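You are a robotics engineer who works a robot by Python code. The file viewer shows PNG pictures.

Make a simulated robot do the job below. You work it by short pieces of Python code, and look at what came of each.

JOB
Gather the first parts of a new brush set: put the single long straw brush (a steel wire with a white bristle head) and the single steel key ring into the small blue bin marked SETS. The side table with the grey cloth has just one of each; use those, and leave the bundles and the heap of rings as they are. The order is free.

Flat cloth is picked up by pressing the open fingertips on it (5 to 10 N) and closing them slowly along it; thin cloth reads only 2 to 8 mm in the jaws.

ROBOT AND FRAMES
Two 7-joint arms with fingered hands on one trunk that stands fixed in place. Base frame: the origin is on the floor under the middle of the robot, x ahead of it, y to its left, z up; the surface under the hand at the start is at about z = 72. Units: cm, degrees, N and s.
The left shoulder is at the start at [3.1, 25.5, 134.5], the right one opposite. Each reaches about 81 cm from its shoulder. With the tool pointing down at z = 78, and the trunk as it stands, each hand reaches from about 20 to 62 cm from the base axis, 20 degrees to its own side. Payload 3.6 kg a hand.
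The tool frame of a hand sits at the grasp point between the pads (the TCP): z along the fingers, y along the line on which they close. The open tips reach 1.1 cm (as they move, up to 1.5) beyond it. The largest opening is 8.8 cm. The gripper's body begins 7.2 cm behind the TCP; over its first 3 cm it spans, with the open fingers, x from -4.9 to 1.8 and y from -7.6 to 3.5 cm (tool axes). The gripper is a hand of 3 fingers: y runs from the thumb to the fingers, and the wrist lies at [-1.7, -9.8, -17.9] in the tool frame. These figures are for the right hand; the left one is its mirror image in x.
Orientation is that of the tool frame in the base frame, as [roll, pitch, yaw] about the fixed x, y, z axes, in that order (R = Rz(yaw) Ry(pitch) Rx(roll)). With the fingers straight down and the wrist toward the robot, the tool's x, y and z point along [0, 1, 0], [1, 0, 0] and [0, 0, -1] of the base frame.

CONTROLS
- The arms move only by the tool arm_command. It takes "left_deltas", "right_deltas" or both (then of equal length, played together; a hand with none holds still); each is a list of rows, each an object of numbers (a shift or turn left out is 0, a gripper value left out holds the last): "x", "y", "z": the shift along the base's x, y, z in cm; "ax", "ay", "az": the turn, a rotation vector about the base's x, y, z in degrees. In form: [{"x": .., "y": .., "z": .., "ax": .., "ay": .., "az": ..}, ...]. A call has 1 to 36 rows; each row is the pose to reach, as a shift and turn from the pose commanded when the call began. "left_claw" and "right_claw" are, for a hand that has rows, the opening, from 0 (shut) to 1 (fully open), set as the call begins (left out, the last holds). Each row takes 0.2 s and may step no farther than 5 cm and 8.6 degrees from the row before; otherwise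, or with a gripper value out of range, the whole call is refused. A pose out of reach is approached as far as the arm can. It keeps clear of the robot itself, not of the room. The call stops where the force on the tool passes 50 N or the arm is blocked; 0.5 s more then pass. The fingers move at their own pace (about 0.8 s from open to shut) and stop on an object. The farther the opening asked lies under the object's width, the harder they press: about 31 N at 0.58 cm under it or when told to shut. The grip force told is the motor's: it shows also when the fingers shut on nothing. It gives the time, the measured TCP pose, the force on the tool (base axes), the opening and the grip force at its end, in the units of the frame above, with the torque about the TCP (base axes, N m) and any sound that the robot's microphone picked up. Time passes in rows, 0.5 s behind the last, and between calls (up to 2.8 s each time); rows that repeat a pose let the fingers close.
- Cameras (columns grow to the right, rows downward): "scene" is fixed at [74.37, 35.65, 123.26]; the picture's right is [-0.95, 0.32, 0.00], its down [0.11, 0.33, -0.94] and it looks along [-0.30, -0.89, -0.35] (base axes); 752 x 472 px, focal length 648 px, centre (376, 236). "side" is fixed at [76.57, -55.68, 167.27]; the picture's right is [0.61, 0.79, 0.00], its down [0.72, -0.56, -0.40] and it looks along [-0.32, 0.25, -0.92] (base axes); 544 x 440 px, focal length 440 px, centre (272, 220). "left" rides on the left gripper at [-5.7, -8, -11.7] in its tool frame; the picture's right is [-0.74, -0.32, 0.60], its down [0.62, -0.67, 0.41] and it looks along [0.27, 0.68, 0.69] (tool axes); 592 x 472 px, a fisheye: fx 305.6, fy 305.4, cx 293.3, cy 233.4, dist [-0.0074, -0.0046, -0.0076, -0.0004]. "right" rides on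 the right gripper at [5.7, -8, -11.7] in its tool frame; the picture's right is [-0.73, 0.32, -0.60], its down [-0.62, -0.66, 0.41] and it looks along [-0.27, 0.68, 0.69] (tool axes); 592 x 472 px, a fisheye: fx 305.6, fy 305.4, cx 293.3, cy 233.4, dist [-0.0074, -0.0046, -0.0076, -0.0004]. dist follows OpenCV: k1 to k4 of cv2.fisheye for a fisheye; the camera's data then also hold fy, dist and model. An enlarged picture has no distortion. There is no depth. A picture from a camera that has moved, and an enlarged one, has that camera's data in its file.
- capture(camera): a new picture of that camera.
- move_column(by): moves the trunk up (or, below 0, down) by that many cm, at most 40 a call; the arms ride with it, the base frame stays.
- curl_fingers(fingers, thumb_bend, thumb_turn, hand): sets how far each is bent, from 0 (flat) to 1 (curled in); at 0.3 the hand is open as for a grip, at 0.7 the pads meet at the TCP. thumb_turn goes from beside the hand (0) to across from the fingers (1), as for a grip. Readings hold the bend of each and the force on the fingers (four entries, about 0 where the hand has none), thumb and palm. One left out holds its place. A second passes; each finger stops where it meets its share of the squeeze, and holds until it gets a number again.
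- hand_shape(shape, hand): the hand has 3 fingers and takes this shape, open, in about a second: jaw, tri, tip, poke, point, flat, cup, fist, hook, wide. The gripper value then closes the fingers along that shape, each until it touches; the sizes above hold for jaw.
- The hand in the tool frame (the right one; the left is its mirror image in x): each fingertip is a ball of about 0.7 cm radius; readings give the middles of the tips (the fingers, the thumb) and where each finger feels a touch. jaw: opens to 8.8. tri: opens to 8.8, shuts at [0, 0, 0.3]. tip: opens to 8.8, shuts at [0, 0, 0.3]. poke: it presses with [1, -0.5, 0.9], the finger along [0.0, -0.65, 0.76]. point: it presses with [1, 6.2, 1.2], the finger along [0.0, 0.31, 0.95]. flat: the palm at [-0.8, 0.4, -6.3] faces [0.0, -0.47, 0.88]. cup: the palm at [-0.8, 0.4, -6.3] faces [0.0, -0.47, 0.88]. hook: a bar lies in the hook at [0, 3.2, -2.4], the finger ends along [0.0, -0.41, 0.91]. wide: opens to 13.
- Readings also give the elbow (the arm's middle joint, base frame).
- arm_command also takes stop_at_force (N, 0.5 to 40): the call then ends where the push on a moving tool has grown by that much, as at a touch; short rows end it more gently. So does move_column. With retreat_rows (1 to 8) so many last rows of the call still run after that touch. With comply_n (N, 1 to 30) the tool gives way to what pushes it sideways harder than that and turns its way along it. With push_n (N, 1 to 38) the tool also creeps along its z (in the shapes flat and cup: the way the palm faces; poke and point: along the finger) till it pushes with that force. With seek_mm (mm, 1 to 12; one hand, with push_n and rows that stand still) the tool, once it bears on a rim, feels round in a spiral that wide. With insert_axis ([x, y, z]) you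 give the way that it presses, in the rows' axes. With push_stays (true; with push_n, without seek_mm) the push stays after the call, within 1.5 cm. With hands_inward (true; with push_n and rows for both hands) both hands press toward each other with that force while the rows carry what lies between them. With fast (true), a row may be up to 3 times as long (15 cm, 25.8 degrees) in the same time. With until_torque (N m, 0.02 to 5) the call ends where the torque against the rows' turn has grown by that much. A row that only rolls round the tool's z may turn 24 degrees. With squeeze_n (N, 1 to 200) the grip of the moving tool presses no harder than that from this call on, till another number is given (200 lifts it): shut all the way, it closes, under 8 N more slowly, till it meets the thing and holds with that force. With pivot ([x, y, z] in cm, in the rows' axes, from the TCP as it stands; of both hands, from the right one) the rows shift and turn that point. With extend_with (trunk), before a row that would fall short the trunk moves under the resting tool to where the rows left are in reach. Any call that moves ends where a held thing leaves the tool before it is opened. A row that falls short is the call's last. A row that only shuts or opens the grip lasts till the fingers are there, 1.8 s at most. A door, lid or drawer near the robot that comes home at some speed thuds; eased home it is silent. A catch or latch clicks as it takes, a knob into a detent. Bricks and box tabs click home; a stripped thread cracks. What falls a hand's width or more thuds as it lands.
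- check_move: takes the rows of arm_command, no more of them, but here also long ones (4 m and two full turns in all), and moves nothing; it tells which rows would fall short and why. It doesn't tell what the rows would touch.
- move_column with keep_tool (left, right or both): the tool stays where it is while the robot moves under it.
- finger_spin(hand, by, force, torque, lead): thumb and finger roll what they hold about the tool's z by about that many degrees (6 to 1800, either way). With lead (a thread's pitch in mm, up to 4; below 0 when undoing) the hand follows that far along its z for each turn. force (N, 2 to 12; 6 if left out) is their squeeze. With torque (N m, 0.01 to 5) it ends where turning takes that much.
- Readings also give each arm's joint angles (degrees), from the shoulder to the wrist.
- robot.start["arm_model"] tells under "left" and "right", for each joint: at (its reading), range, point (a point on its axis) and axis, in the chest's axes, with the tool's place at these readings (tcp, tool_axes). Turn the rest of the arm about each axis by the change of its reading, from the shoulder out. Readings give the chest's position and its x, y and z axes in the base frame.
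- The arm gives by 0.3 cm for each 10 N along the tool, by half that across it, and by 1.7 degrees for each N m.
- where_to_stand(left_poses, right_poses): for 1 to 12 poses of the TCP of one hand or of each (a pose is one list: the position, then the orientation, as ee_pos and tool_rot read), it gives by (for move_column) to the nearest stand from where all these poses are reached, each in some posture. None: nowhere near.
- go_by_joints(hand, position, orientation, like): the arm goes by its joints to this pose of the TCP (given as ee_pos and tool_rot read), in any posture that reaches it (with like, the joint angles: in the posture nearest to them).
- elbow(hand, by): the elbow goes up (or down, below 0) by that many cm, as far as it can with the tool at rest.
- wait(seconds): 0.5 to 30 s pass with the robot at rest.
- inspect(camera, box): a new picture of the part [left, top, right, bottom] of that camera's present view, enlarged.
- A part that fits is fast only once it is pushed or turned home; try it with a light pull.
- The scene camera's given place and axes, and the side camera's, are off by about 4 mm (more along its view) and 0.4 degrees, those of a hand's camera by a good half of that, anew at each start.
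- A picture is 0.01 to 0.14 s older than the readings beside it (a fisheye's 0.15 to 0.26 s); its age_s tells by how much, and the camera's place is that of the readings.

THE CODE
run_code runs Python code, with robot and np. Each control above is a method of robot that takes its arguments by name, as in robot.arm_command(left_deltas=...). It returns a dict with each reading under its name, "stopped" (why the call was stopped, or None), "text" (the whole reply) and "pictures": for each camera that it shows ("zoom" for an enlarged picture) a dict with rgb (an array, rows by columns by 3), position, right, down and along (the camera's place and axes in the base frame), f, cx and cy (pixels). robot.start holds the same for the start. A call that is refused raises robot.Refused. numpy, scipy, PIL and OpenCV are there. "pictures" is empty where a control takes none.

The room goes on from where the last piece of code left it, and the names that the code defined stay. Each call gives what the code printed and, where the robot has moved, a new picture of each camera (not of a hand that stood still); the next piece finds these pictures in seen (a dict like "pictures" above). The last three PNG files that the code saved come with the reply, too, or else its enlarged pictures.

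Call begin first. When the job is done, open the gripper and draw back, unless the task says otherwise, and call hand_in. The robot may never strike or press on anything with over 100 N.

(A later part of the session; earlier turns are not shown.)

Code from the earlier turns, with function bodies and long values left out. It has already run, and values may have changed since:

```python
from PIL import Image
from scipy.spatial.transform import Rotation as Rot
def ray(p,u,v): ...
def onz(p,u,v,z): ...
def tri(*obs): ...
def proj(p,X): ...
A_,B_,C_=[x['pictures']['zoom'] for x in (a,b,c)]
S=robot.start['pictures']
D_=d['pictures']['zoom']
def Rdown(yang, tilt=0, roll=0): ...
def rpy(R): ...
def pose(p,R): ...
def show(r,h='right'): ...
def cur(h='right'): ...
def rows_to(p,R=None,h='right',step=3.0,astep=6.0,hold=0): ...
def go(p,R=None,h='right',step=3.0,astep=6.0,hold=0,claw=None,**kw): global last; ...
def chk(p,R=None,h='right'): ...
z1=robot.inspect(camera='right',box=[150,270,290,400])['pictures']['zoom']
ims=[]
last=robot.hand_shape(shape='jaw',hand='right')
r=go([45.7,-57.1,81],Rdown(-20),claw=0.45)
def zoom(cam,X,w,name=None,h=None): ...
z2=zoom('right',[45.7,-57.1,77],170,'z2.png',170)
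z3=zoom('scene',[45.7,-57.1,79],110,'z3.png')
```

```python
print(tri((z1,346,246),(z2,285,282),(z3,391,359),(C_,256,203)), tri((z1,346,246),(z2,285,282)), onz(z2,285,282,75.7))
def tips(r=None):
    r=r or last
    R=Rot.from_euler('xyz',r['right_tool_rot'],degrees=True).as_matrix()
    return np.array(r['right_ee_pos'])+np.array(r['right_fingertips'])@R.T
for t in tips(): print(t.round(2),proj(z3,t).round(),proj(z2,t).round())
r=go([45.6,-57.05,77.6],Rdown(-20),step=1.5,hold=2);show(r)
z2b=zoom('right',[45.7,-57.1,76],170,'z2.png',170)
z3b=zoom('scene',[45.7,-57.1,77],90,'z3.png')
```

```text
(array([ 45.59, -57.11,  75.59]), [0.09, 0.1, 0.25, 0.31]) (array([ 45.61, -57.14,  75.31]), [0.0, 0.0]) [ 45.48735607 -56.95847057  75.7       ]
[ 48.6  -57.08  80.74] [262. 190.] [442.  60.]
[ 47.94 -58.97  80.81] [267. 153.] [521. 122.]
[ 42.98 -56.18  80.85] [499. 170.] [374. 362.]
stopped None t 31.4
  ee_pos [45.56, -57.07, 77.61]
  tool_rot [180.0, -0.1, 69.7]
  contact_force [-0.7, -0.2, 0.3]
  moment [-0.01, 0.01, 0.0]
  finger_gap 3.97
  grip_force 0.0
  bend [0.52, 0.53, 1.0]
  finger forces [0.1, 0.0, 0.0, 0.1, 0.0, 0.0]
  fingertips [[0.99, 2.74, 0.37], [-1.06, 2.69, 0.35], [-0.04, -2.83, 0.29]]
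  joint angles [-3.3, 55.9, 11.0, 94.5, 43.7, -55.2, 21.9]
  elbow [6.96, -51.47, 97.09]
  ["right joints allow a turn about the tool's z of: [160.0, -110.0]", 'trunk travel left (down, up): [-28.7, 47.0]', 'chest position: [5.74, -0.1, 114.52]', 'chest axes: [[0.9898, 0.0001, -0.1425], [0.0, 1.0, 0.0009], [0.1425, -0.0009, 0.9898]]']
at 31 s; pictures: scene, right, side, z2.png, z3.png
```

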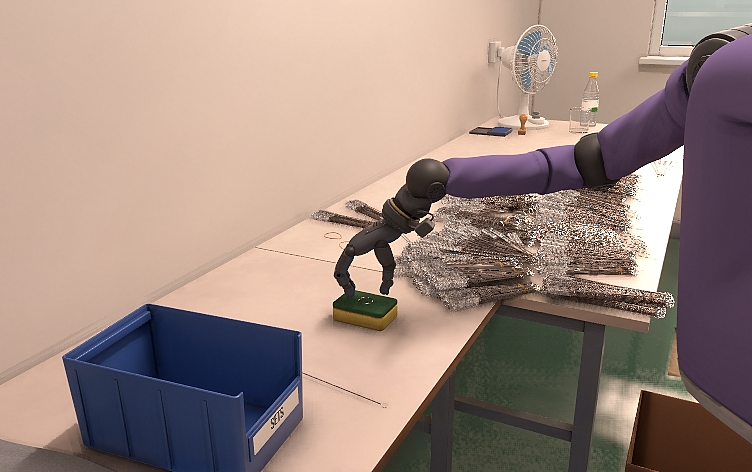

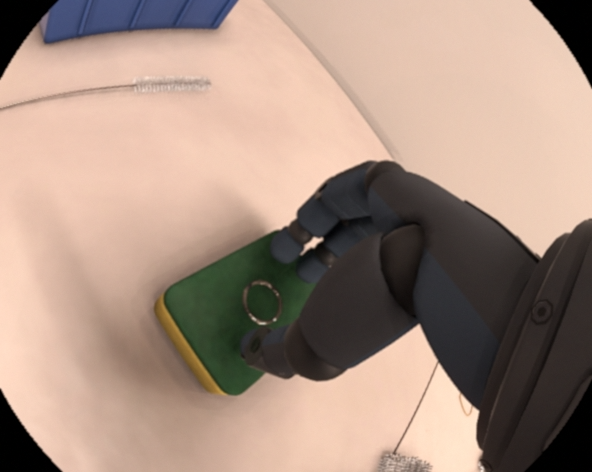

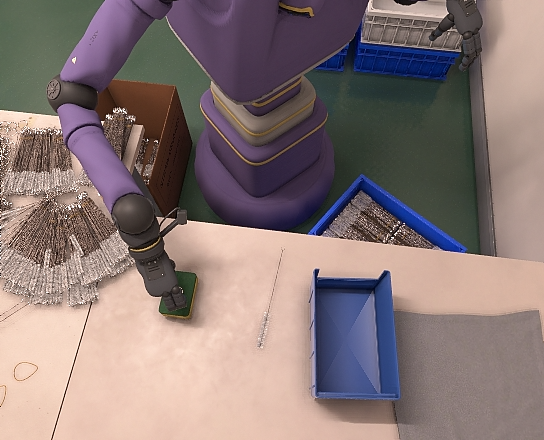

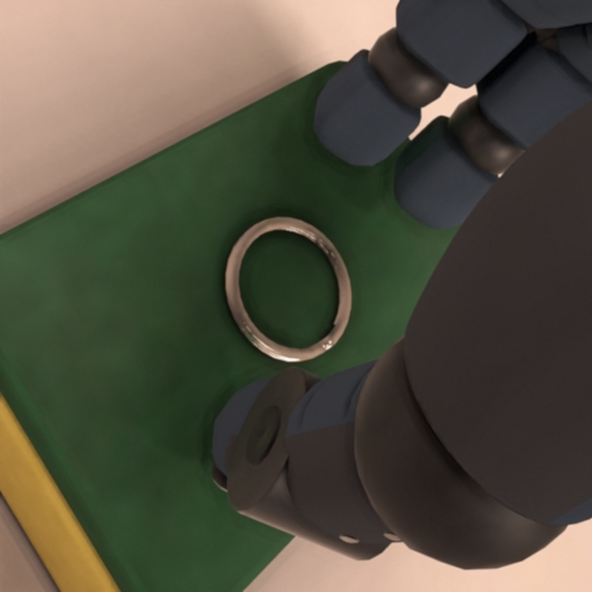

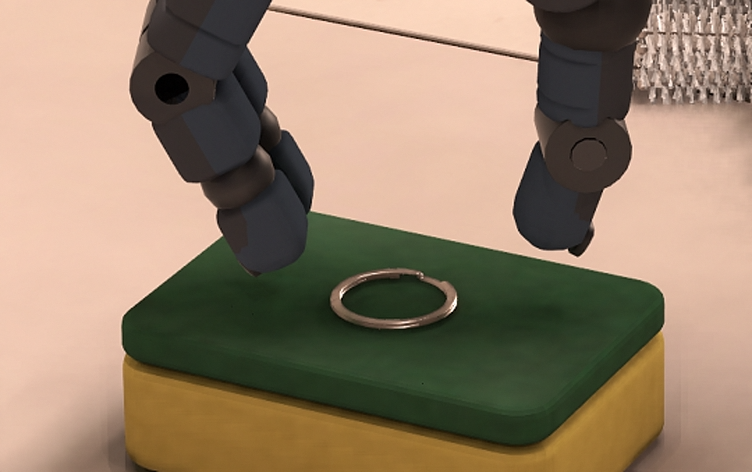

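```python
print(tri((z1,346,246),(z2,285,282),(z2b,288.5,289)),tri((z2b,288.5,289),(z3b,394,298)))
for t in tips(): print(t.round(2),proj(z3b,t).round(),proj(z2b,t).round())
p0,R0=cur()
last=robot.arm_command(right_deltas=[{}]*3,right_claw=0.38)
last=r=robot.arm_command(right_deltas=[{'z':-0.1*i} for i in range(1,21)],stop_at_force=2.5);show(r)
z2c=zoom('right',[45.7,-57.1,76],170,'z2.png',170)
z3c=zoom('scene',[45.7,-57.1,77],90,'z3.png')
```

```text
(array([ 45.7 , -57.28,  74.98]), [0.02, 0.02, 0.03]) (array([ 45.42, -56.88,  75.84]), [0.11, 0.11])
[ 48.47 -57.09  77.24] [246. 254.] [361. 105.]
[ 47.72 -59.    77.26] [256. 209.] [443. 174.]
[ 42.89 -56.13  77.32] [532. 232.] [287. 416.]
stopped stopped in row 18 (right hand): the force on the tool changed by as much as was asked; the commanded pose now lies on the row's line, as far along as the tool got t 36.9
  ee_pos [45.72, -57.14, 76.09]
  tool_rot [-180.0, -0.1, 69.7]
  contact_force [0.0, 0.9, 2.5]
  moment [0.02, -0.03, 0.01]
  finger_gap 3.22
  grip_force 0.1
  bend [0.55, 0.55, 1.0]
  finger forces [0.1, 0.0, 0.1, 0.0, 0.1, 0.0]
  fingertips [[0.98, 2.47, 0.39], [-0.99, 2.41, 0.43], [0.06, -2.41, 0.21]]
  joint angles [-2.1, 54.7, 9.3, 92.3, 42.9, -53.4, 21.1]
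  elbow [6.95, -51.26, 96.58]
  ["right joints allow a turn about the tool's z of: [160.0, -100.0]", 'trunk travel left (down, up): [-28.8, 47.0]', 'chest position: [5.73, -0.08, 114.52]', 'chest axes: [[0.9898, 0.0001, -0.1423], [0.0, 1.0, 0.0007], [0.1423, -0.0007, 0.9898]]', "stopped in row 18 (right hand): the force on the tool changed by as much as was asked; the commanded pose now lies on the row's line, as far along as the tool got"]
at 37 s; pictures: scene, right, side, z2.png, z3.png
```

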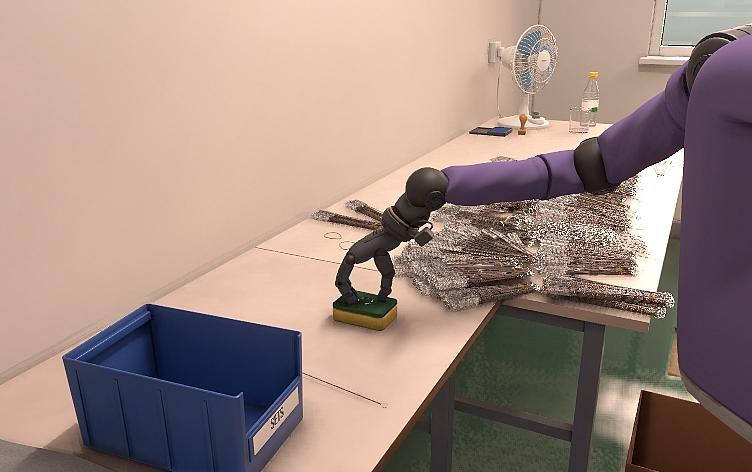

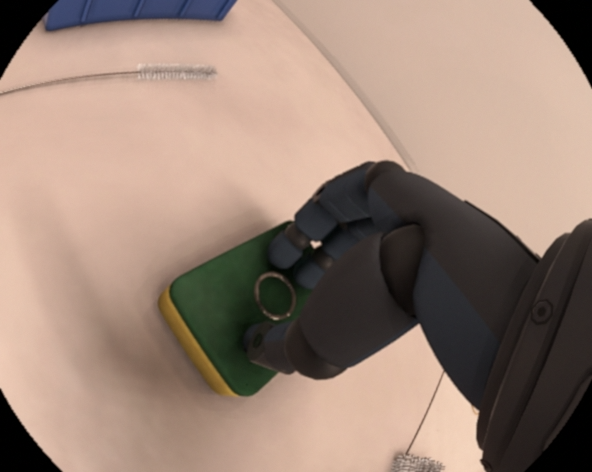

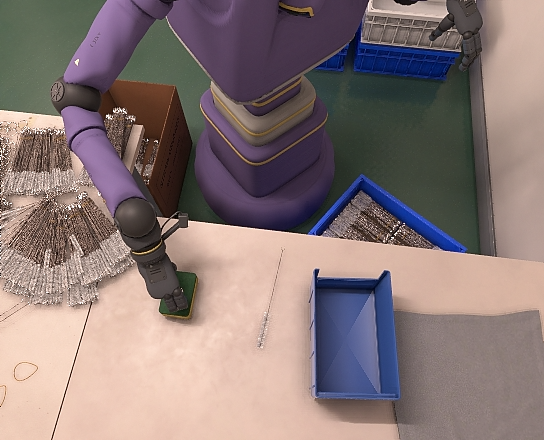

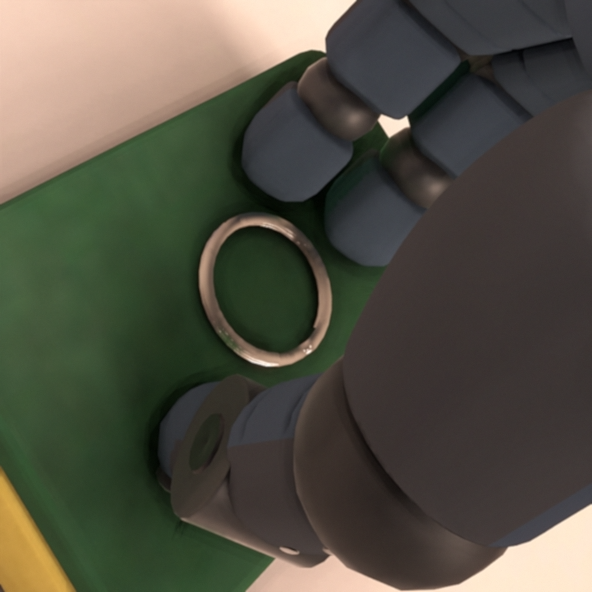

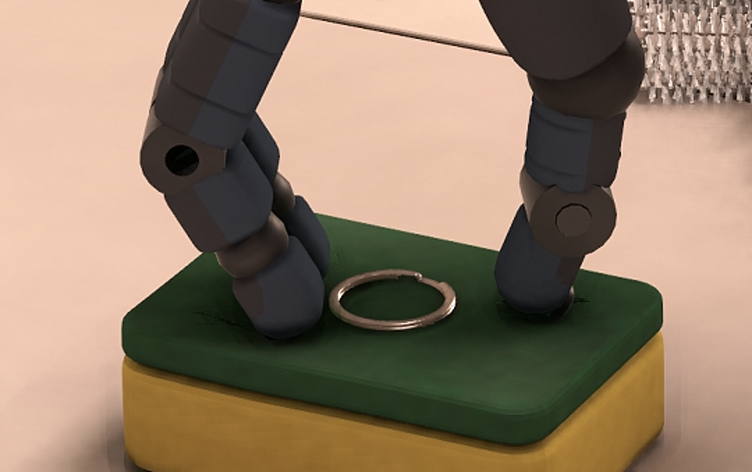

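```python
p0,R0=cur()
for z in (75.2,75.5): print(z,(onz(z2c,265,289,z)-p0)@R0)
last=r=robot.arm_command(right_deltas=[{'z':-0.1},{'z':-0.2},{'z':-0.2},{'z':-0.2},{'z':-0.2}]);show(r)
last=r=robot.arm_command(right_deltas=[{}]*8,right_claw=0.0,squeeze_n=5);show(r)
z2c=zoom('right',[45.7,-57.1,76],170,'z2.png',170)
z3c=zoom('scene',[45.7,-57.1,77],90,'z3.png')
```

```text
75.2 [ 0.13114223 -0.12926542  0.89023024]
75.5 [ 0.26173928 -0.32172189  0.59045772]
stopped None t 38.3
  ee_pos [45.65, -57.21, 76.08]
  tool_rot [179.9, -0.1, 69.7]
  contact_force [0.5, 0.0, 4.1]
  moment [-0.01, -0.01, 0.04]
  finger_gap 3.22
  grip_force 0.0
  bend [0.55, 0.56, 1.0]
  finger forces [0.0, 0.0, 0.0, 0.0, 0.0, 0.1]
  fingertips [[0.98, 2.47, 0.39], [-0.99, 2.41, 0.43], [0.02, -2.55, 0.33]]
  joint angles [-2.2, 54.6, 9.3, 92.1, 42.8, -53.1, 21.0]
  elbow [6.95, -51.26, 96.58]
  ["right joints allow a turn about the tool's z of: [160.0, -100.0]", 'trunk travel left (down, up): [-28.8, 47.0]', 'chest position: [5.72, -0.06, 114.52]', 'chest axes: [[0.9898, 0.0001, -0.1422], [0.0, 1.0, 0.0005], [0.1422, -0.0005, 0.9898]]']
stopped None t 40.4
  ee_pos [45.83, -57.39, 76.04]
  tool_rot [179.8, -0.1, 69.9]
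  contact_force [2.2, -0.5, 2.9]
  moment [-0.02, -0.03, -0.01]
  finger_gap 0.51
  grip_force 4.6
  bend [0.71, 0.62, 1.0]
  finger forces [5.2, 1.2, 0.0, 0.0, 6.1, 0.0]
  fingertips [[0.95, 0.49, 0.38], [-1.0, 0.52, 0.39], [0.09, -1.59, 0.18]]
  joint angles [-2.1, 54.7, 9.3, 92.1, 42.8, -53.1, 20.9]
  elbow [6.95, -51.26, 96.58]
  ["right joints allow a turn about the tool's z of: [160.0, -100.0]", 'trunk travel left (down, up): [-28.8, 47.0]', 'chest position: [5.75, -0.08, 114.52]', 'chest axes: [[0.9898, 0.0001, -0.1425], [0.0, 1.0, 0.0007], [0.1425, -0.0007, 0.9898]]']
at 40 s; pictures: scene, right, side, z2.png, z3.png
```

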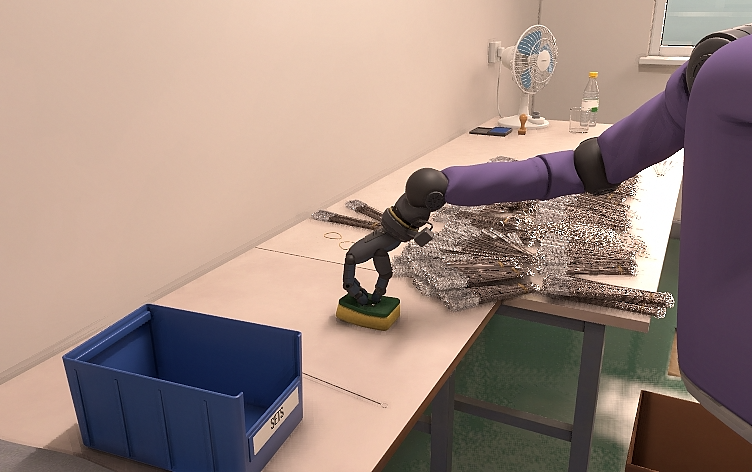

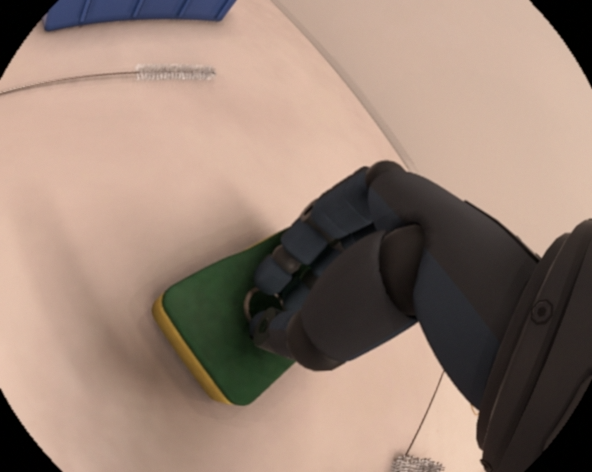

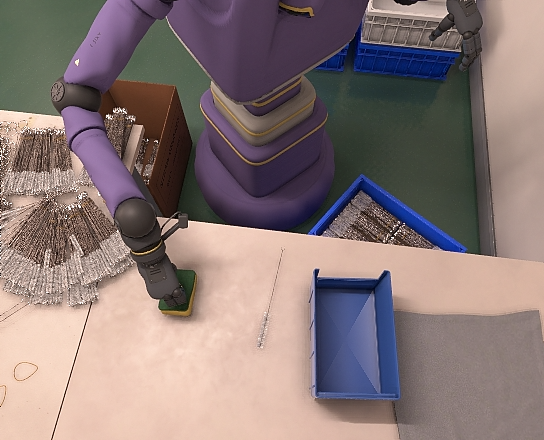

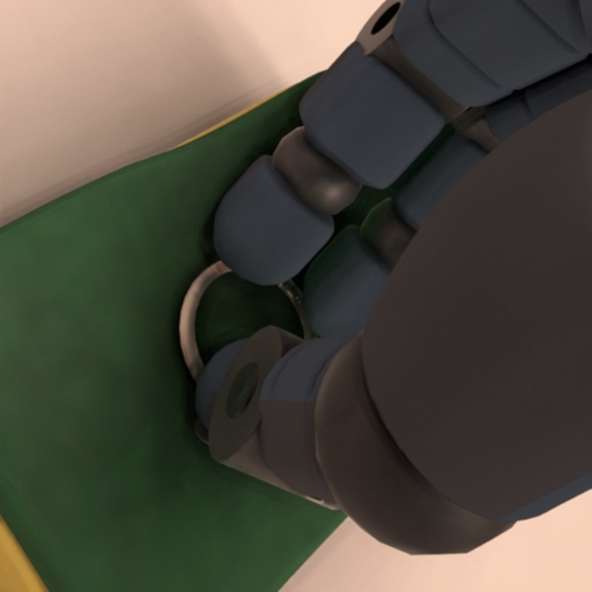

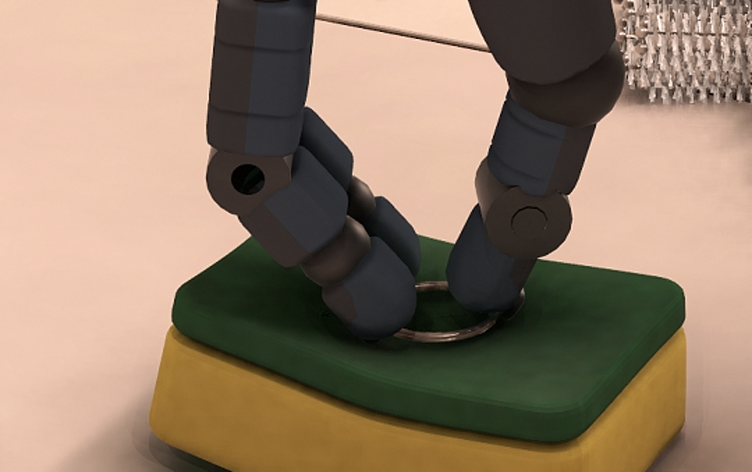

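```python
last=r=robot.arm_command(right_deltas=[{'z':0.2*i} for i in range(1,11)]+[{'z':2.0}]*2);show(r)
z2c=zoom('right',[45.7,-57.1,77],170,'z2.png',170)
z3c=zoom('scene',[45.7,-57.1,77],90,'z3.png')
```

```text
stopped None t 42.9
  ee_pos [45.63, -57.07, 77.69]
  tool_rot [-179.9, -0.1, 69.8]
  contact_force [-1.2, 0.6, 0.7]
  moment [0.01, -0.03, 0.02]
  finger_gap 0.35
  grip_force 4.8
  bend [0.71, 0.62, 1.0]
  finger forces [6.2, 1.3, 0.0, 0.1, 7.6, 0.0]
  fingertips [[1.01, 0.45, 0.32], [-1.05, 0.44, 0.37], [0.09, -1.59, 0.18]]
  joint angles [-2.9, 56.1, 10.9, 94.5, 43.9, -55.6, 21.9]
  elbow [7.05, -51.73, 97.08]
  ["right joints allow a turn about the tool's z of: [160.0, -110.0]", 'trunk travel left (down, up): [-28.8, 47.0]', 'chest position: [5.75, -0.1, 114.52]', 'chest axes: [[0.9898, 0.0001, -0.1425], [0.0, 1.0, 0.0009], [0.1425, -0.0009, 0.9898]]']
at 43 s; pictures: scene, right, side, z2.png, z3.png
```

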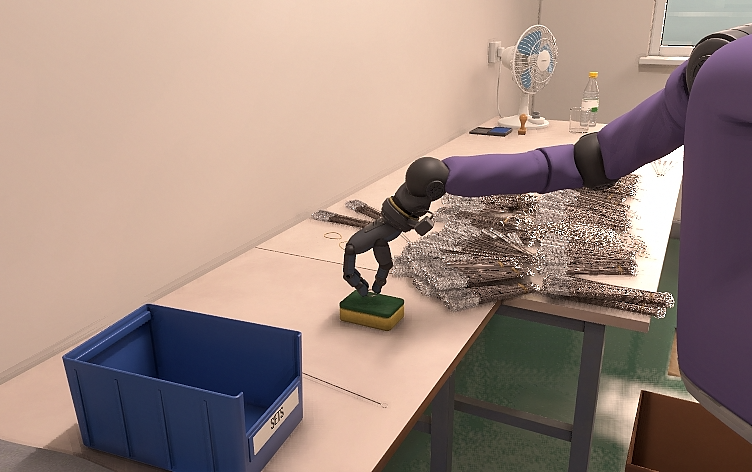

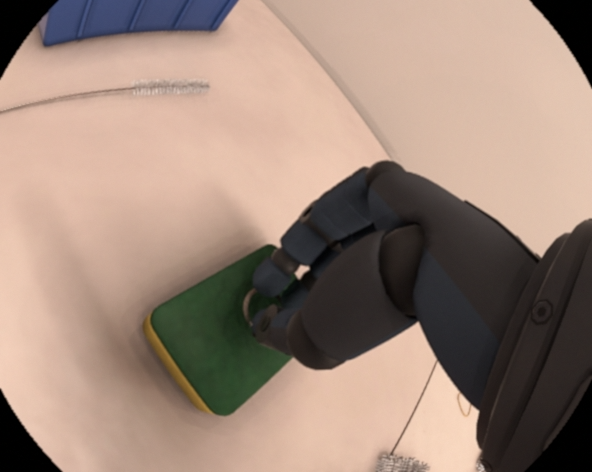

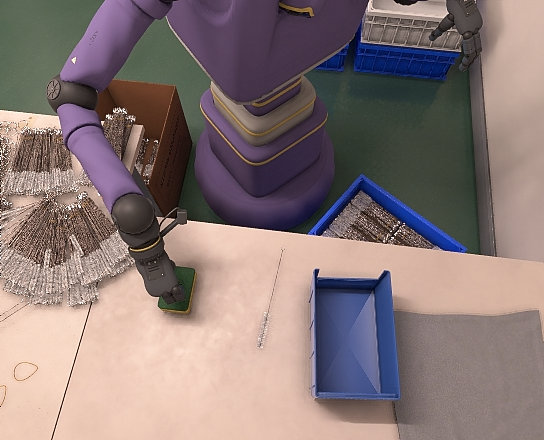

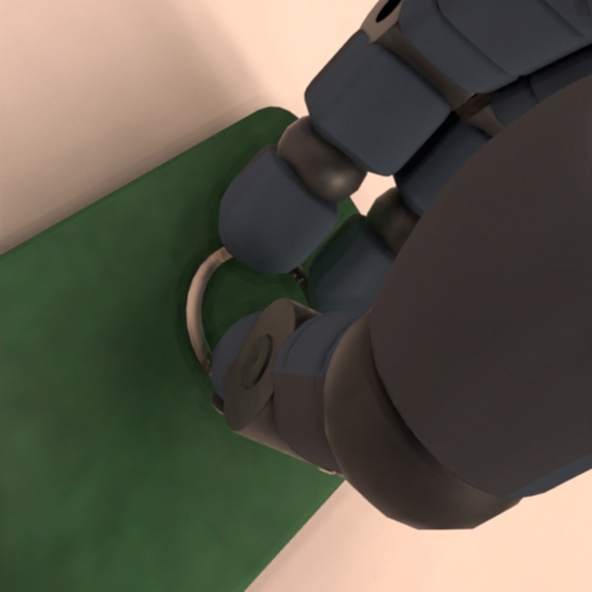

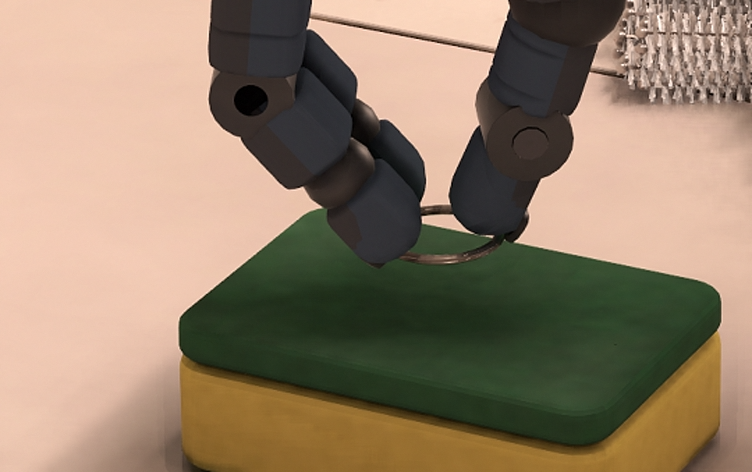

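```python
r=go([48,-52,93],step=1.0);show(r)
ua=np.array([np.cos(np.radians(-39.6)),np.sin(np.radians(-39.6)),0]);ub=np.array([-ua[1],ua[0],0])
BC=np.array([75.0,-35.2,0])
tgt=BC-3*ua+0.8*ub
print(tgt)
for z in (92,76): 
  for yy in (-40,-30):
    print(z,yy,robot.where_to_stand(right_poses=[pose([tgt[0],tgt[1],z],Rdown(yy))])['text'])
chk([tgt[0],tgt[1],92],Rdown(-35))
z2c=zoom('right',cur()[0],170,'z2.png',170)
```

```text
stopped None t 46.9
  ee_pos [47.96, -52.04, 93.04]
  tool_rot [-179.9, -0.1, 69.8]
  contact_force [0.4, 0.0, -1.3]
  moment [-0.03, 0.0, 0.02]
  finger_gap 0.35
  grip_force 4.6
  bend [0.71, 0.62, 1.0]
  finger forces [6.6, 1.2, 0.1, 0.1, 8.3, 0.1]
  fingertips [[1.01, 0.45, 0.32], [-1.05, 0.44, 0.37], [-0.09, -1.64, 0.21]]
  joint angles [9.7, 66.8, 11.3, 109.6, 50.9, -77.9, 33.4]
  elbow [10.59, -54.48, 103.01]
  ["right joints allow a turn about the tool's z of: [140.0, -190.0]", 'trunk travel left (down, up): [-28.8, 47.0]', 'chest position: [5.76, -0.1, 114.52]', 'chest axes: [[0.9898, 0.0001, -0.1426], [0.0, 1.0, 0.0009], [0.1426, -0.0009, 0.9898]]']
[ 73.19839946 -32.67131744   0.        ]
92 -40 by: -20.0
92 -30 by: -20.0
76 -40 by: -20.0
76 -30 by: -20.0
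every row is in reach
right fingertips at the last pose, as now bent (base frame): [[74.1, -32.1, 91.7], [73.0, -33.7, 91.7], [71.8, -31.8, 91.9]]
at 47 s; pictures: scene, right, side, z2.png
```

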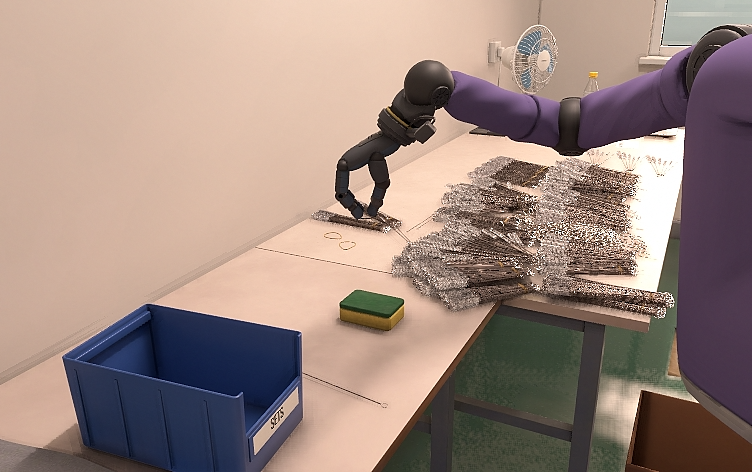

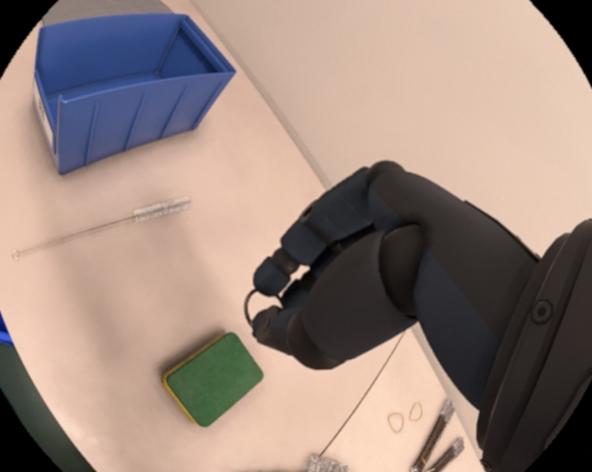

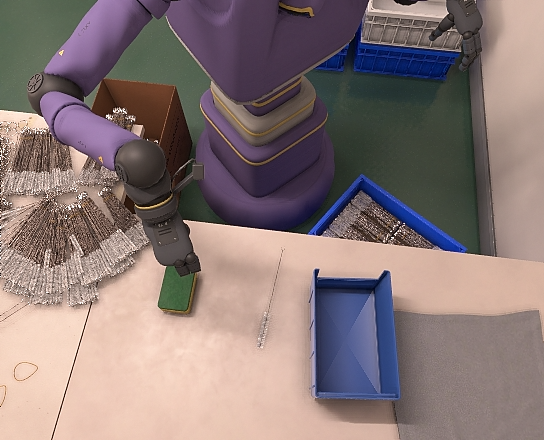

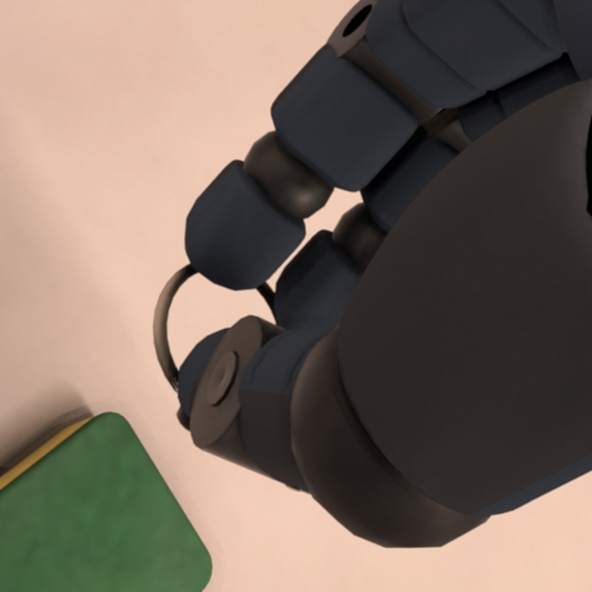

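```python
P2=seen['right']
tgt=BC-4*ua+0.5*ub
r=go([tgt[0],tgt[1],92],Rdown(-38),step=1.2,astep=2);show(r)
chk([tgt[0],tgt[1],75.5],Rdown(-38))
z4=zoom('right',[tgt[0],tgt[1],82],380,'z2.png',380)
```

```text
stopped None t 52.8
  ee_pos [72.45, -32.3, 92.17]
  tool_rot [179.7, 0.0, 52.3]
  contact_force [0.1, 1.0, 0.2]
  moment [-0.01, 0.0, -0.03]
  finger_gap 0.38
  grip_force 5.2
  bend [0.71, 0.62, 1.0]
  finger forces [7.2, 1.8, 0.0, 0.0, 9.0, 0.0]
  fingertips [[1.01, 0.45, 0.32], [-1.05, 0.44, 0.37], [-0.09, -1.64, 0.21]]
  joint angles [72.5, 17.9, -34.7, 54.9, 11.2, -84.4, 50.7]
  elbow [35.78, -33.13, 103.54]
  ["right joints allow a turn about the tool's z of: [30.0, -70.0]", 'trunk travel left (down, up): [-28.8, 47.0]', 'chest position: [5.85, 0.1, 114.44]', 'chest axes: [[0.9896, 0.0, -0.1435], [0.0, 1.0, 0.0001], [0.1435, -0.0001, 0.9896]]']
every row is in reach
right fingertips at the last pose, as now bent (base frame): [[73.0, -31.7, 75.0], [71.7, -33.2, 75.0], [70.7, -31.3, 75.2]]
at 53 s; pictures: scene, right, side, z2.png
```

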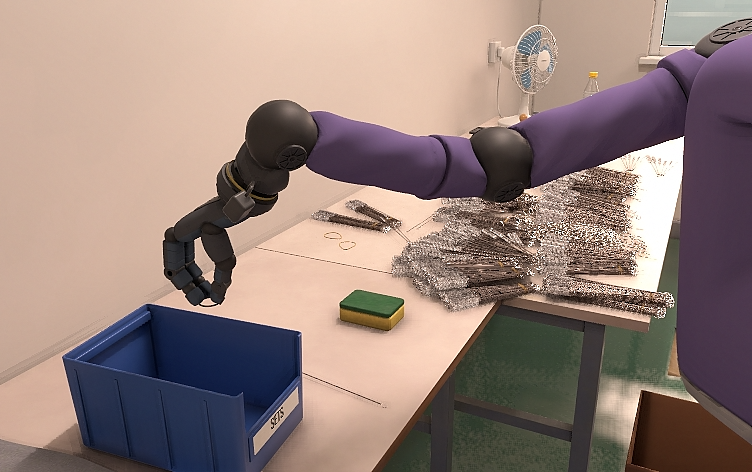

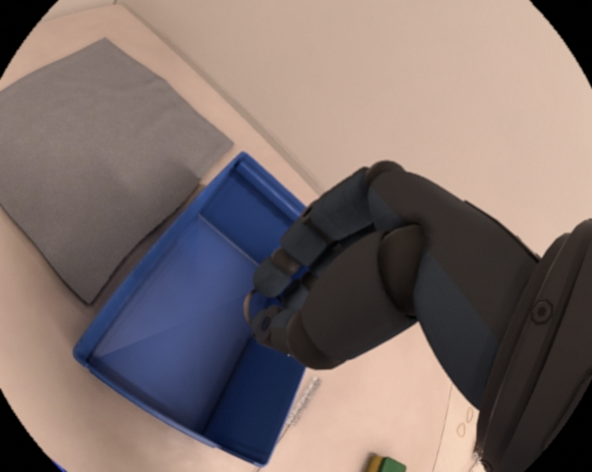

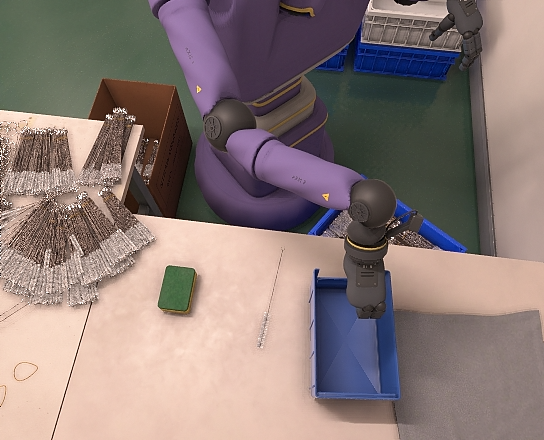

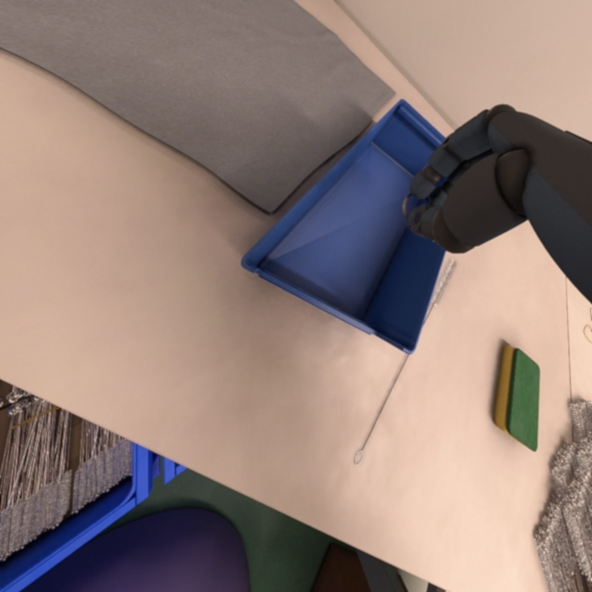

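```python
P3=seen['right']
for n,o in dict(fl=[(P3,77,354),(D_,362,55),(P2,41,26)],fr=[(P3,263,464),(D_,166,52),(P2,61,96)],bl=[(P3,243,153),(D_,388,385),(P2,187,14)]).items():
    X,e_=tri(*o);print(n,X,e_,((X-BC)@ua).round(2),((X-BC)@ub).round(2))
X,e_=tri((D_,168,382),(P2,235,71),(S['scene'],149,305));print(X,e_,((X-BC)@ua).round(2),((X-BC)@ub).round(2))
print('tcp',(cur()[0]-BC)@ua,(cur()[0]-BC)@ub)
r=go([tgt[0],tgt[1],79],Rdown(-38),step=0.6,stop_at_force=3);show(r)
z5=zoom('scene',[tgt[0],tgt[1],86],300,'z3.png')
z6=zoom('side',[tgt[0],tgt[1],84],180,'z2.png')
```

```text
fl [ 70.65 -21.99  84.57] [0.1, 0.18, 0.12] -11.77 7.41
fr [ 61.53 -33.02  84.52] [0.14, 0.55, 0.46] -11.77 -6.91
bl [ 88.56 -36.5   84.25] [0.16, 0.24, 0.25] 11.28 7.64
[ 78.96 -47.87  84.49] [0.61, 0.52, 0.42] 11.13 -7.24
tcp -3.813338339349464 0.6090572301906358
stopped None t 59.1
  ee_pos [71.98, -32.23, 78.98]
  tool_rot [-179.8, 0.1, 51.8]
  contact_force [-0.5, -0.6, 0.4]
  moment [0.02, 0.01, 0.01]
  finger_gap 0.38
  grip_force 4.9
  bend [0.71, 0.62, 1.0]
  finger forces [7.2, 2.1, 0.1, 0.0, 9.2, 0.0]
  fingertips [[1.01, 0.45, 0.32], [-1.05, 0.44, 0.37], [-0.09, -1.64, 0.21]]
  joint angles [65.7, 14.1, -37.9, 40.2, 8.4, -66.3, 56.3]
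  elbow [34.51, -31.33, 100.04]
  ["right joints allow a turn about the tool's z of: [10.0, -60.0]", 'trunk travel left (down, up): [-28.8, 47.0]', 'chest position: [5.81, -0.05, 114.7]', 'chest axes: [[0.9898, 0.0, -0.1428], [0.0, 1.0, 0.0], [0.1428, 0.0, 0.9898]]']
at 59 s; pictures: scene, right, side, z3.png, z2.png
```

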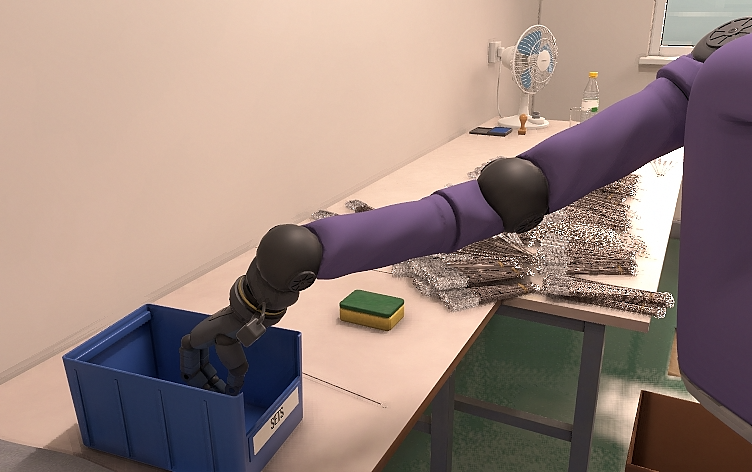

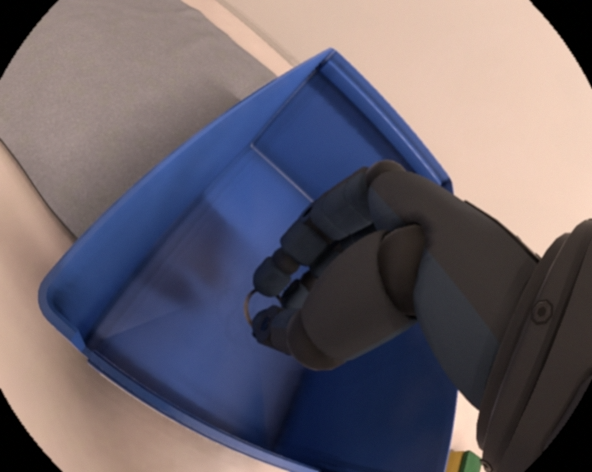

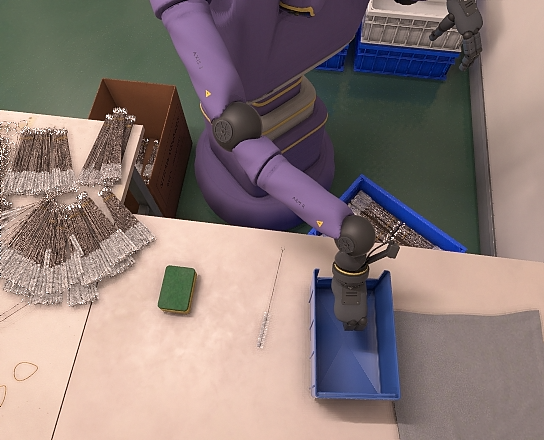

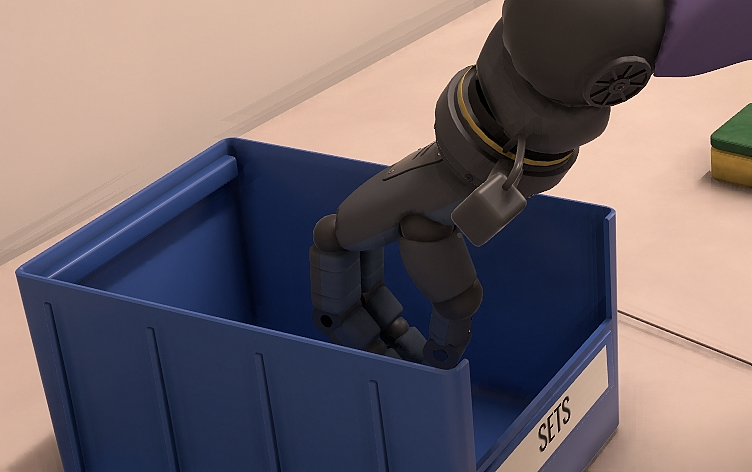

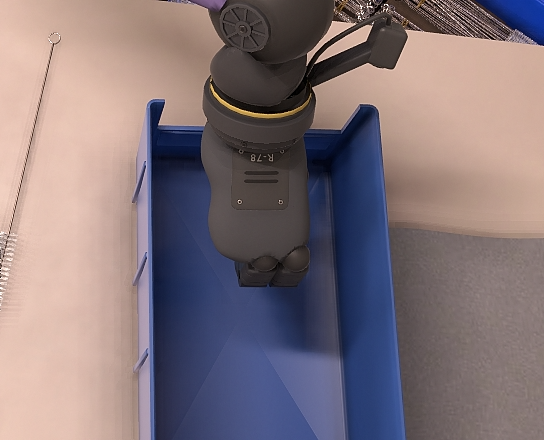

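```python
r=go([tgt[0]-0.2,tgt[1]-0.3,75.2],Rdown(-38),step=0.3,stop_at_force=2.5);show(r)
z5=zoom('scene',[tgt[0],tgt[1],84],260,'z3.png')
if r['stopped'] is None:
    last=r=robot.arm_command(right_deltas=[{}]*8,right_claw=0.42);show(r)
z6=zoom('right',cur()[0],260,'z2.png',260)
```

```text
stopped None t 62.2
  ee_pos [72.25, -32.57, 75.19]
  tool_rot [179.9, 0.0, 51.8]
  contact_force [0.0, 0.0, -0.2]
  moment [0.02, 0.01, 0.04]
  finger_gap 0.38
  grip_force 4.9
  bend [0.71, 0.62, 1.0]
  finger forces [7.2, 2.2, 0.0, 0.1, 9.4, 0.0]
  fingertips [[1.01, 0.45, 0.32], [-1.05, 0.44, 0.37], [-0.09, -1.64, 0.21]]
  joint angles [67.1, 10.4, -38.4, 27.1, 6.7, -56.1, 57.2]
  elbow [35.1, -29.52, 100.77]
  ["right joints allow a turn about the tool's z of: [0.0, -40.0]", 'trunk travel left (down, up): [-28.8, 47.0]', 'chest position: [5.82, -0.04, 114.7]', 'chest axes: [[0.9898, 0.0, -0.1428], [0.0, 1.0, 0.0], [0.1428, 0.0, 0.9898]]']
stopped None t 64.7
  ee_pos [72.25, -32.58, 75.19]
  tool_rot [179.9, 0.0, 51.8]
  contact_force [-0.2, 0.9, -0.5]
  moment [-0.01, 0.02, 0.01]
  finger_gap 3.49
  grip_force 0.0
  bend [0.53, 0.55, 1.0]
  finger forces [0.0, 0.0, 0.0, 0.0, 0.1, 0.0]
  fingertips [[0.98, 2.52, 0.4], [-1.08, 2.54, 0.38], [0.07, -2.56, 0.29]]
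  joint angles [67.1, 10.4, -38.4, 27.1, 6.7, -56.2, 57.2]
  elbow [35.1, -29.52, 100.77]
  ["right joints allow a turn about the tool's z of: [0.0, -40.0]", 'trunk travel left (down, up): [-28.8, 47.0]', 'chest position: [5.82, -0.05, 114.7]', 'chest axes: [[0.9898, 0.0, -0.1428], [0.0, 1.0, 0.0], [0.1428, 0.0, 0.9898]]']
at 65 s; pictures: scene, right, side, z3.png, z2.png
```

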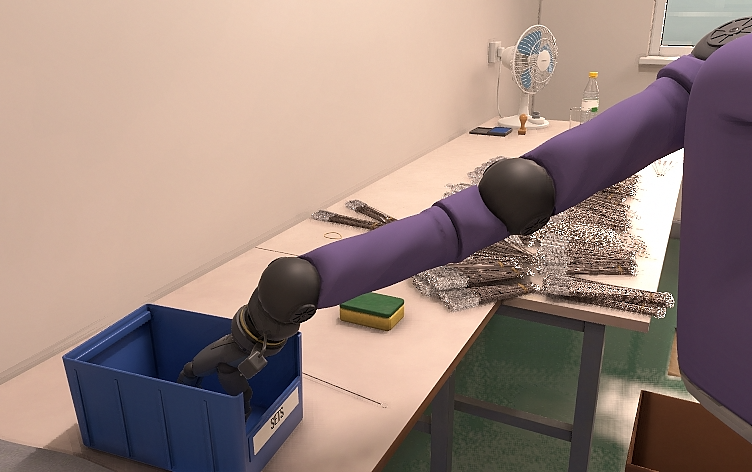

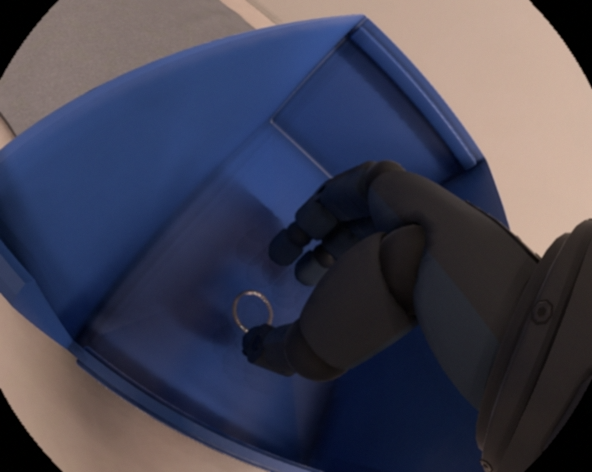

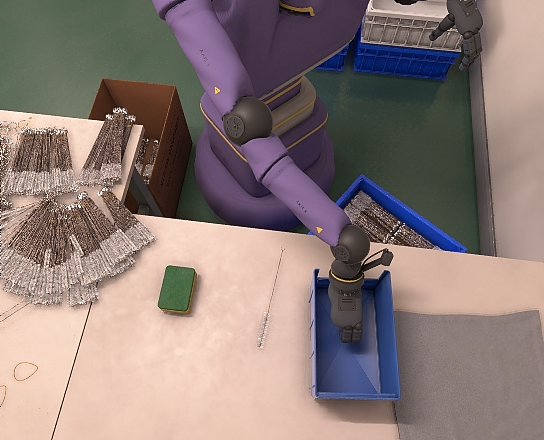

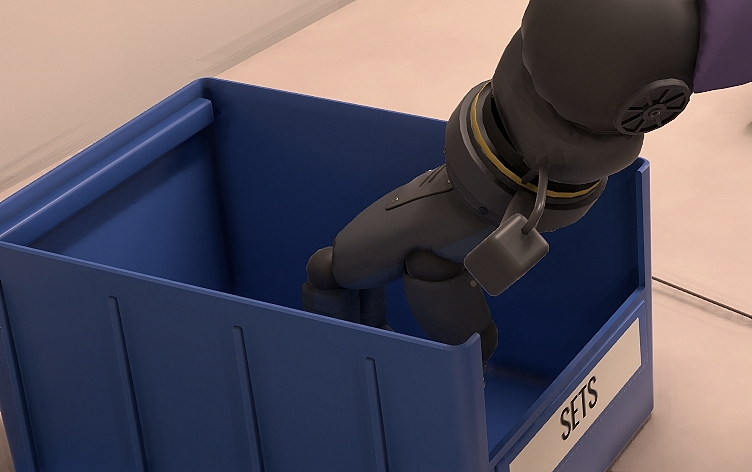

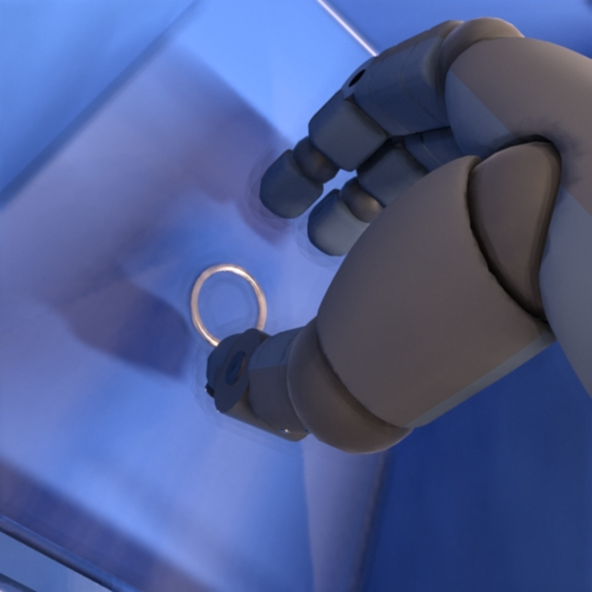

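```python
P4=seen['right']
p0,R0=cur()
r=go([p0[0]-0.2,p0[1]+0.2,93],step=1.5);show(r)
P5=seen['right']
L=np.array([50.85,-32.58,72.5]);T=np.array([65.3,-50.3,73.0]);bd=(T-L);bd[2]=0;bd/=np.linalg.norm(bd)
for s in (12.5,17.3):
    g=L+s*bd;print(s,g);chk([g[0],g[1],73.4],Rdown(39.2))
for s,off in ((12.5,1.3),(17.3,6.1)):
  for hd in (-65,-55):
    dd=np.array([np.cos(np.radians(hd)),np.sin(np.radians(hd)),0]);g=BC+off*dd
    print(s,hd,g,robot.where_to_stand(right_poses=[pose([g[0],g[1],z],Rdown(hd+90)) for z in (77,90)])['text'])
```

```text
stopped None t 67.7
  ee_pos [71.68, -32.27, 92.98]
  tool_rot [179.9, 0.0, 51.8]
  contact_force [0.5, -0.4, 0.3]
  moment [0.03, 0.0, -0.04]
  finger_gap 3.49
  grip_force 0.0
  bend [0.53, 0.55, 1.0]
  finger forces [0.1, 0.0, 0.0, 0.0, 0.0, 0.0]
  fingertips [[1.02, 2.55, 0.34], [-0.98, 2.62, 0.36], [0.07, -2.56, 0.29]]
  joint angles [72.4, 19.3, -35.3, 57.8, 12.4, -86.9, 51.4]
  elbow [35.53, -33.86, 103.59]
  ["right joints allow a turn about the tool's z of: [30.0, -80.0]", 'trunk travel left (down, up): [-28.8, 47.0]', 'chest position: [5.83, -0.06, 114.66]', 'chest axes: [[0.9897, 0.0, -0.1432], [0.0, 1.0, 0.0001], [0.1432, -0.0001, 0.9897]]']
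12.5 [ 58.74968359 -42.26736286  72.5       ]
every row is in reach
right fingertips at the last pose, as now bent (base frame): [[60.3, -39.9, 73.0], [61.6, -41.5, 73.0], [57.0, -44.0, 73.2]]
17.3 [ 61.78316209 -45.98731019  72.5       ]
every row is in reach
right fingertips at the last pose, as now bent (base frame): [[63.4, -43.7, 73.0], [64.6, -45.2, 73.0], [60.0, -47.7, 73.2]]
12.5 -65 [ 75.54940374 -36.37820012   0.        ] by: -20.0
12.5 -55 [ 75.74564937 -36.26489766   0.        ] by: None
17.3 -65 [ 77.5779714 -40.7284775   0.       ] by: None
17.3 -55 [ 78.49881626 -40.19682747   0.        ] by: None
at 68 s; pictures: scene, right, side
```

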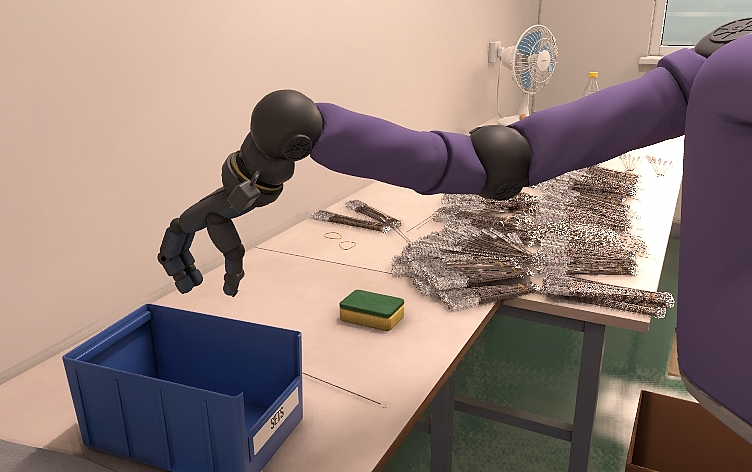

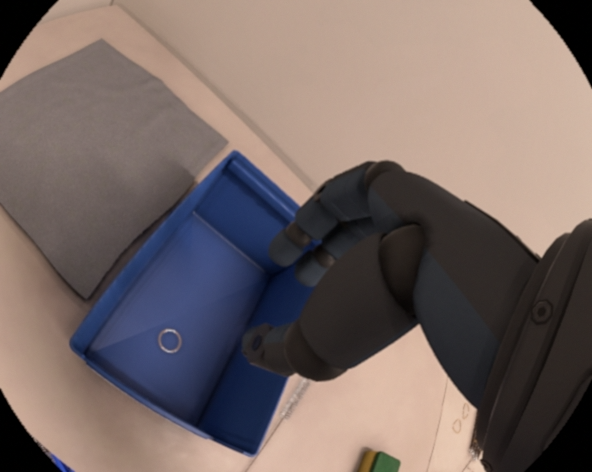

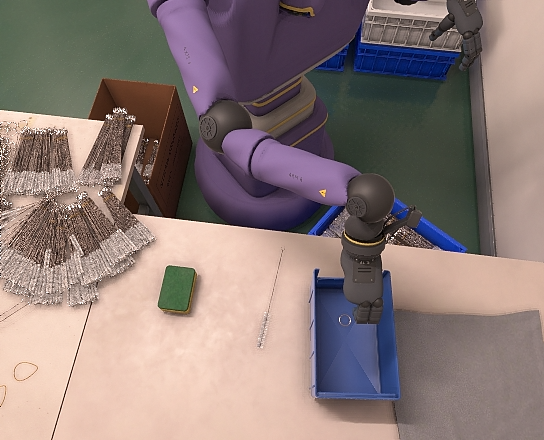

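```python
g=L+12.3*bd
r=go([g[0],g[1],91],Rdown(39.2),step=2,astep=4,claw=0.35);show(r)
w1=zoom('right',[g[0],g[1],73],300,'w1.png',300)
r=go([g[0],g[1],78],Rdown(39.2),step=1.5,hold=2);show(r)
w2=zoom('right',[g[0],g[1],73],300,'w2.png',300)
w3=zoom('scene',[g[0],g[1],75],200,'w3.png')
```

```text
stopped None t 72.1
  ee_pos [58.83, -42.13, 91.03]
  tool_rot [179.7, 0.0, 129.3]
  contact_force [-0.9, 0.6, 0.7]
  moment [0.04, -0.04, 0.01]
  finger_gap 2.95
  grip_force 0.0
  bend [0.56, 0.56, 1.0]
  finger forces [0.0, 0.0, 0.0, 0.0, 0.0, 0.0]
  fingertips [[0.99, 2.18, 0.44], [-1.05, 2.21, 0.34], [-0.04, -2.31, 0.27]]
  joint angles [52.5, 49.3, -20.8, 75.7, 75.0, -78.8, -35.4]
  elbow [23.8, -48.46, 101.27]
  ["right joints allow a turn about the tool's z of: [190.0, -50.0]", 'trunk travel left (down, up): [-28.8, 47.0]', 'chest position: [5.69, -0.07, 114.6]', 'chest axes: [[0.9898, 0.0001, -0.1428], [0.0, 1.0, 0.0007], [0.1428, -0.0007, 0.9898]]']
stopped None t 74.4
  ee_pos [58.39, -42.16, 77.98]
  tool_rot [-179.9, 0.2, 129.2]
  contact_force [-0.6, -0.1, 0.2]
  moment [0.01, -0.01, -0.03]
  finger_gap 2.95
  grip_force 0.1
  bend [0.56, 0.56, 1.0]
  finger forces [0.1, 0.0, 0.0, 0.0, 0.1, 0.1]
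  fingertips [[0.99, 2.18, 0.44], [-1.05, 2.21, 0.34], [-0.04, -2.31, 0.27]]
  joint angles [42.7, 43.5, -21.5, 65.7, 73.2, -65.6, -46.7]
  elbow [22.86, -46.31, 96.69]
  ["right joints allow a turn about the tool's z of: [170.0, -40.0]", 'trunk travel left (down, up): [-28.8, 47.0]', 'chest position: [5.69, -0.07, 114.6]', 'chest axes: [[0.9898, 0.0001, -0.1428], [0.0, 1.0, 0.0007], [0.1428, -0.0006, 0.9898]]']
at 74 s; pictures: scene, right, side, w1.png, w2.png, w3.png
```

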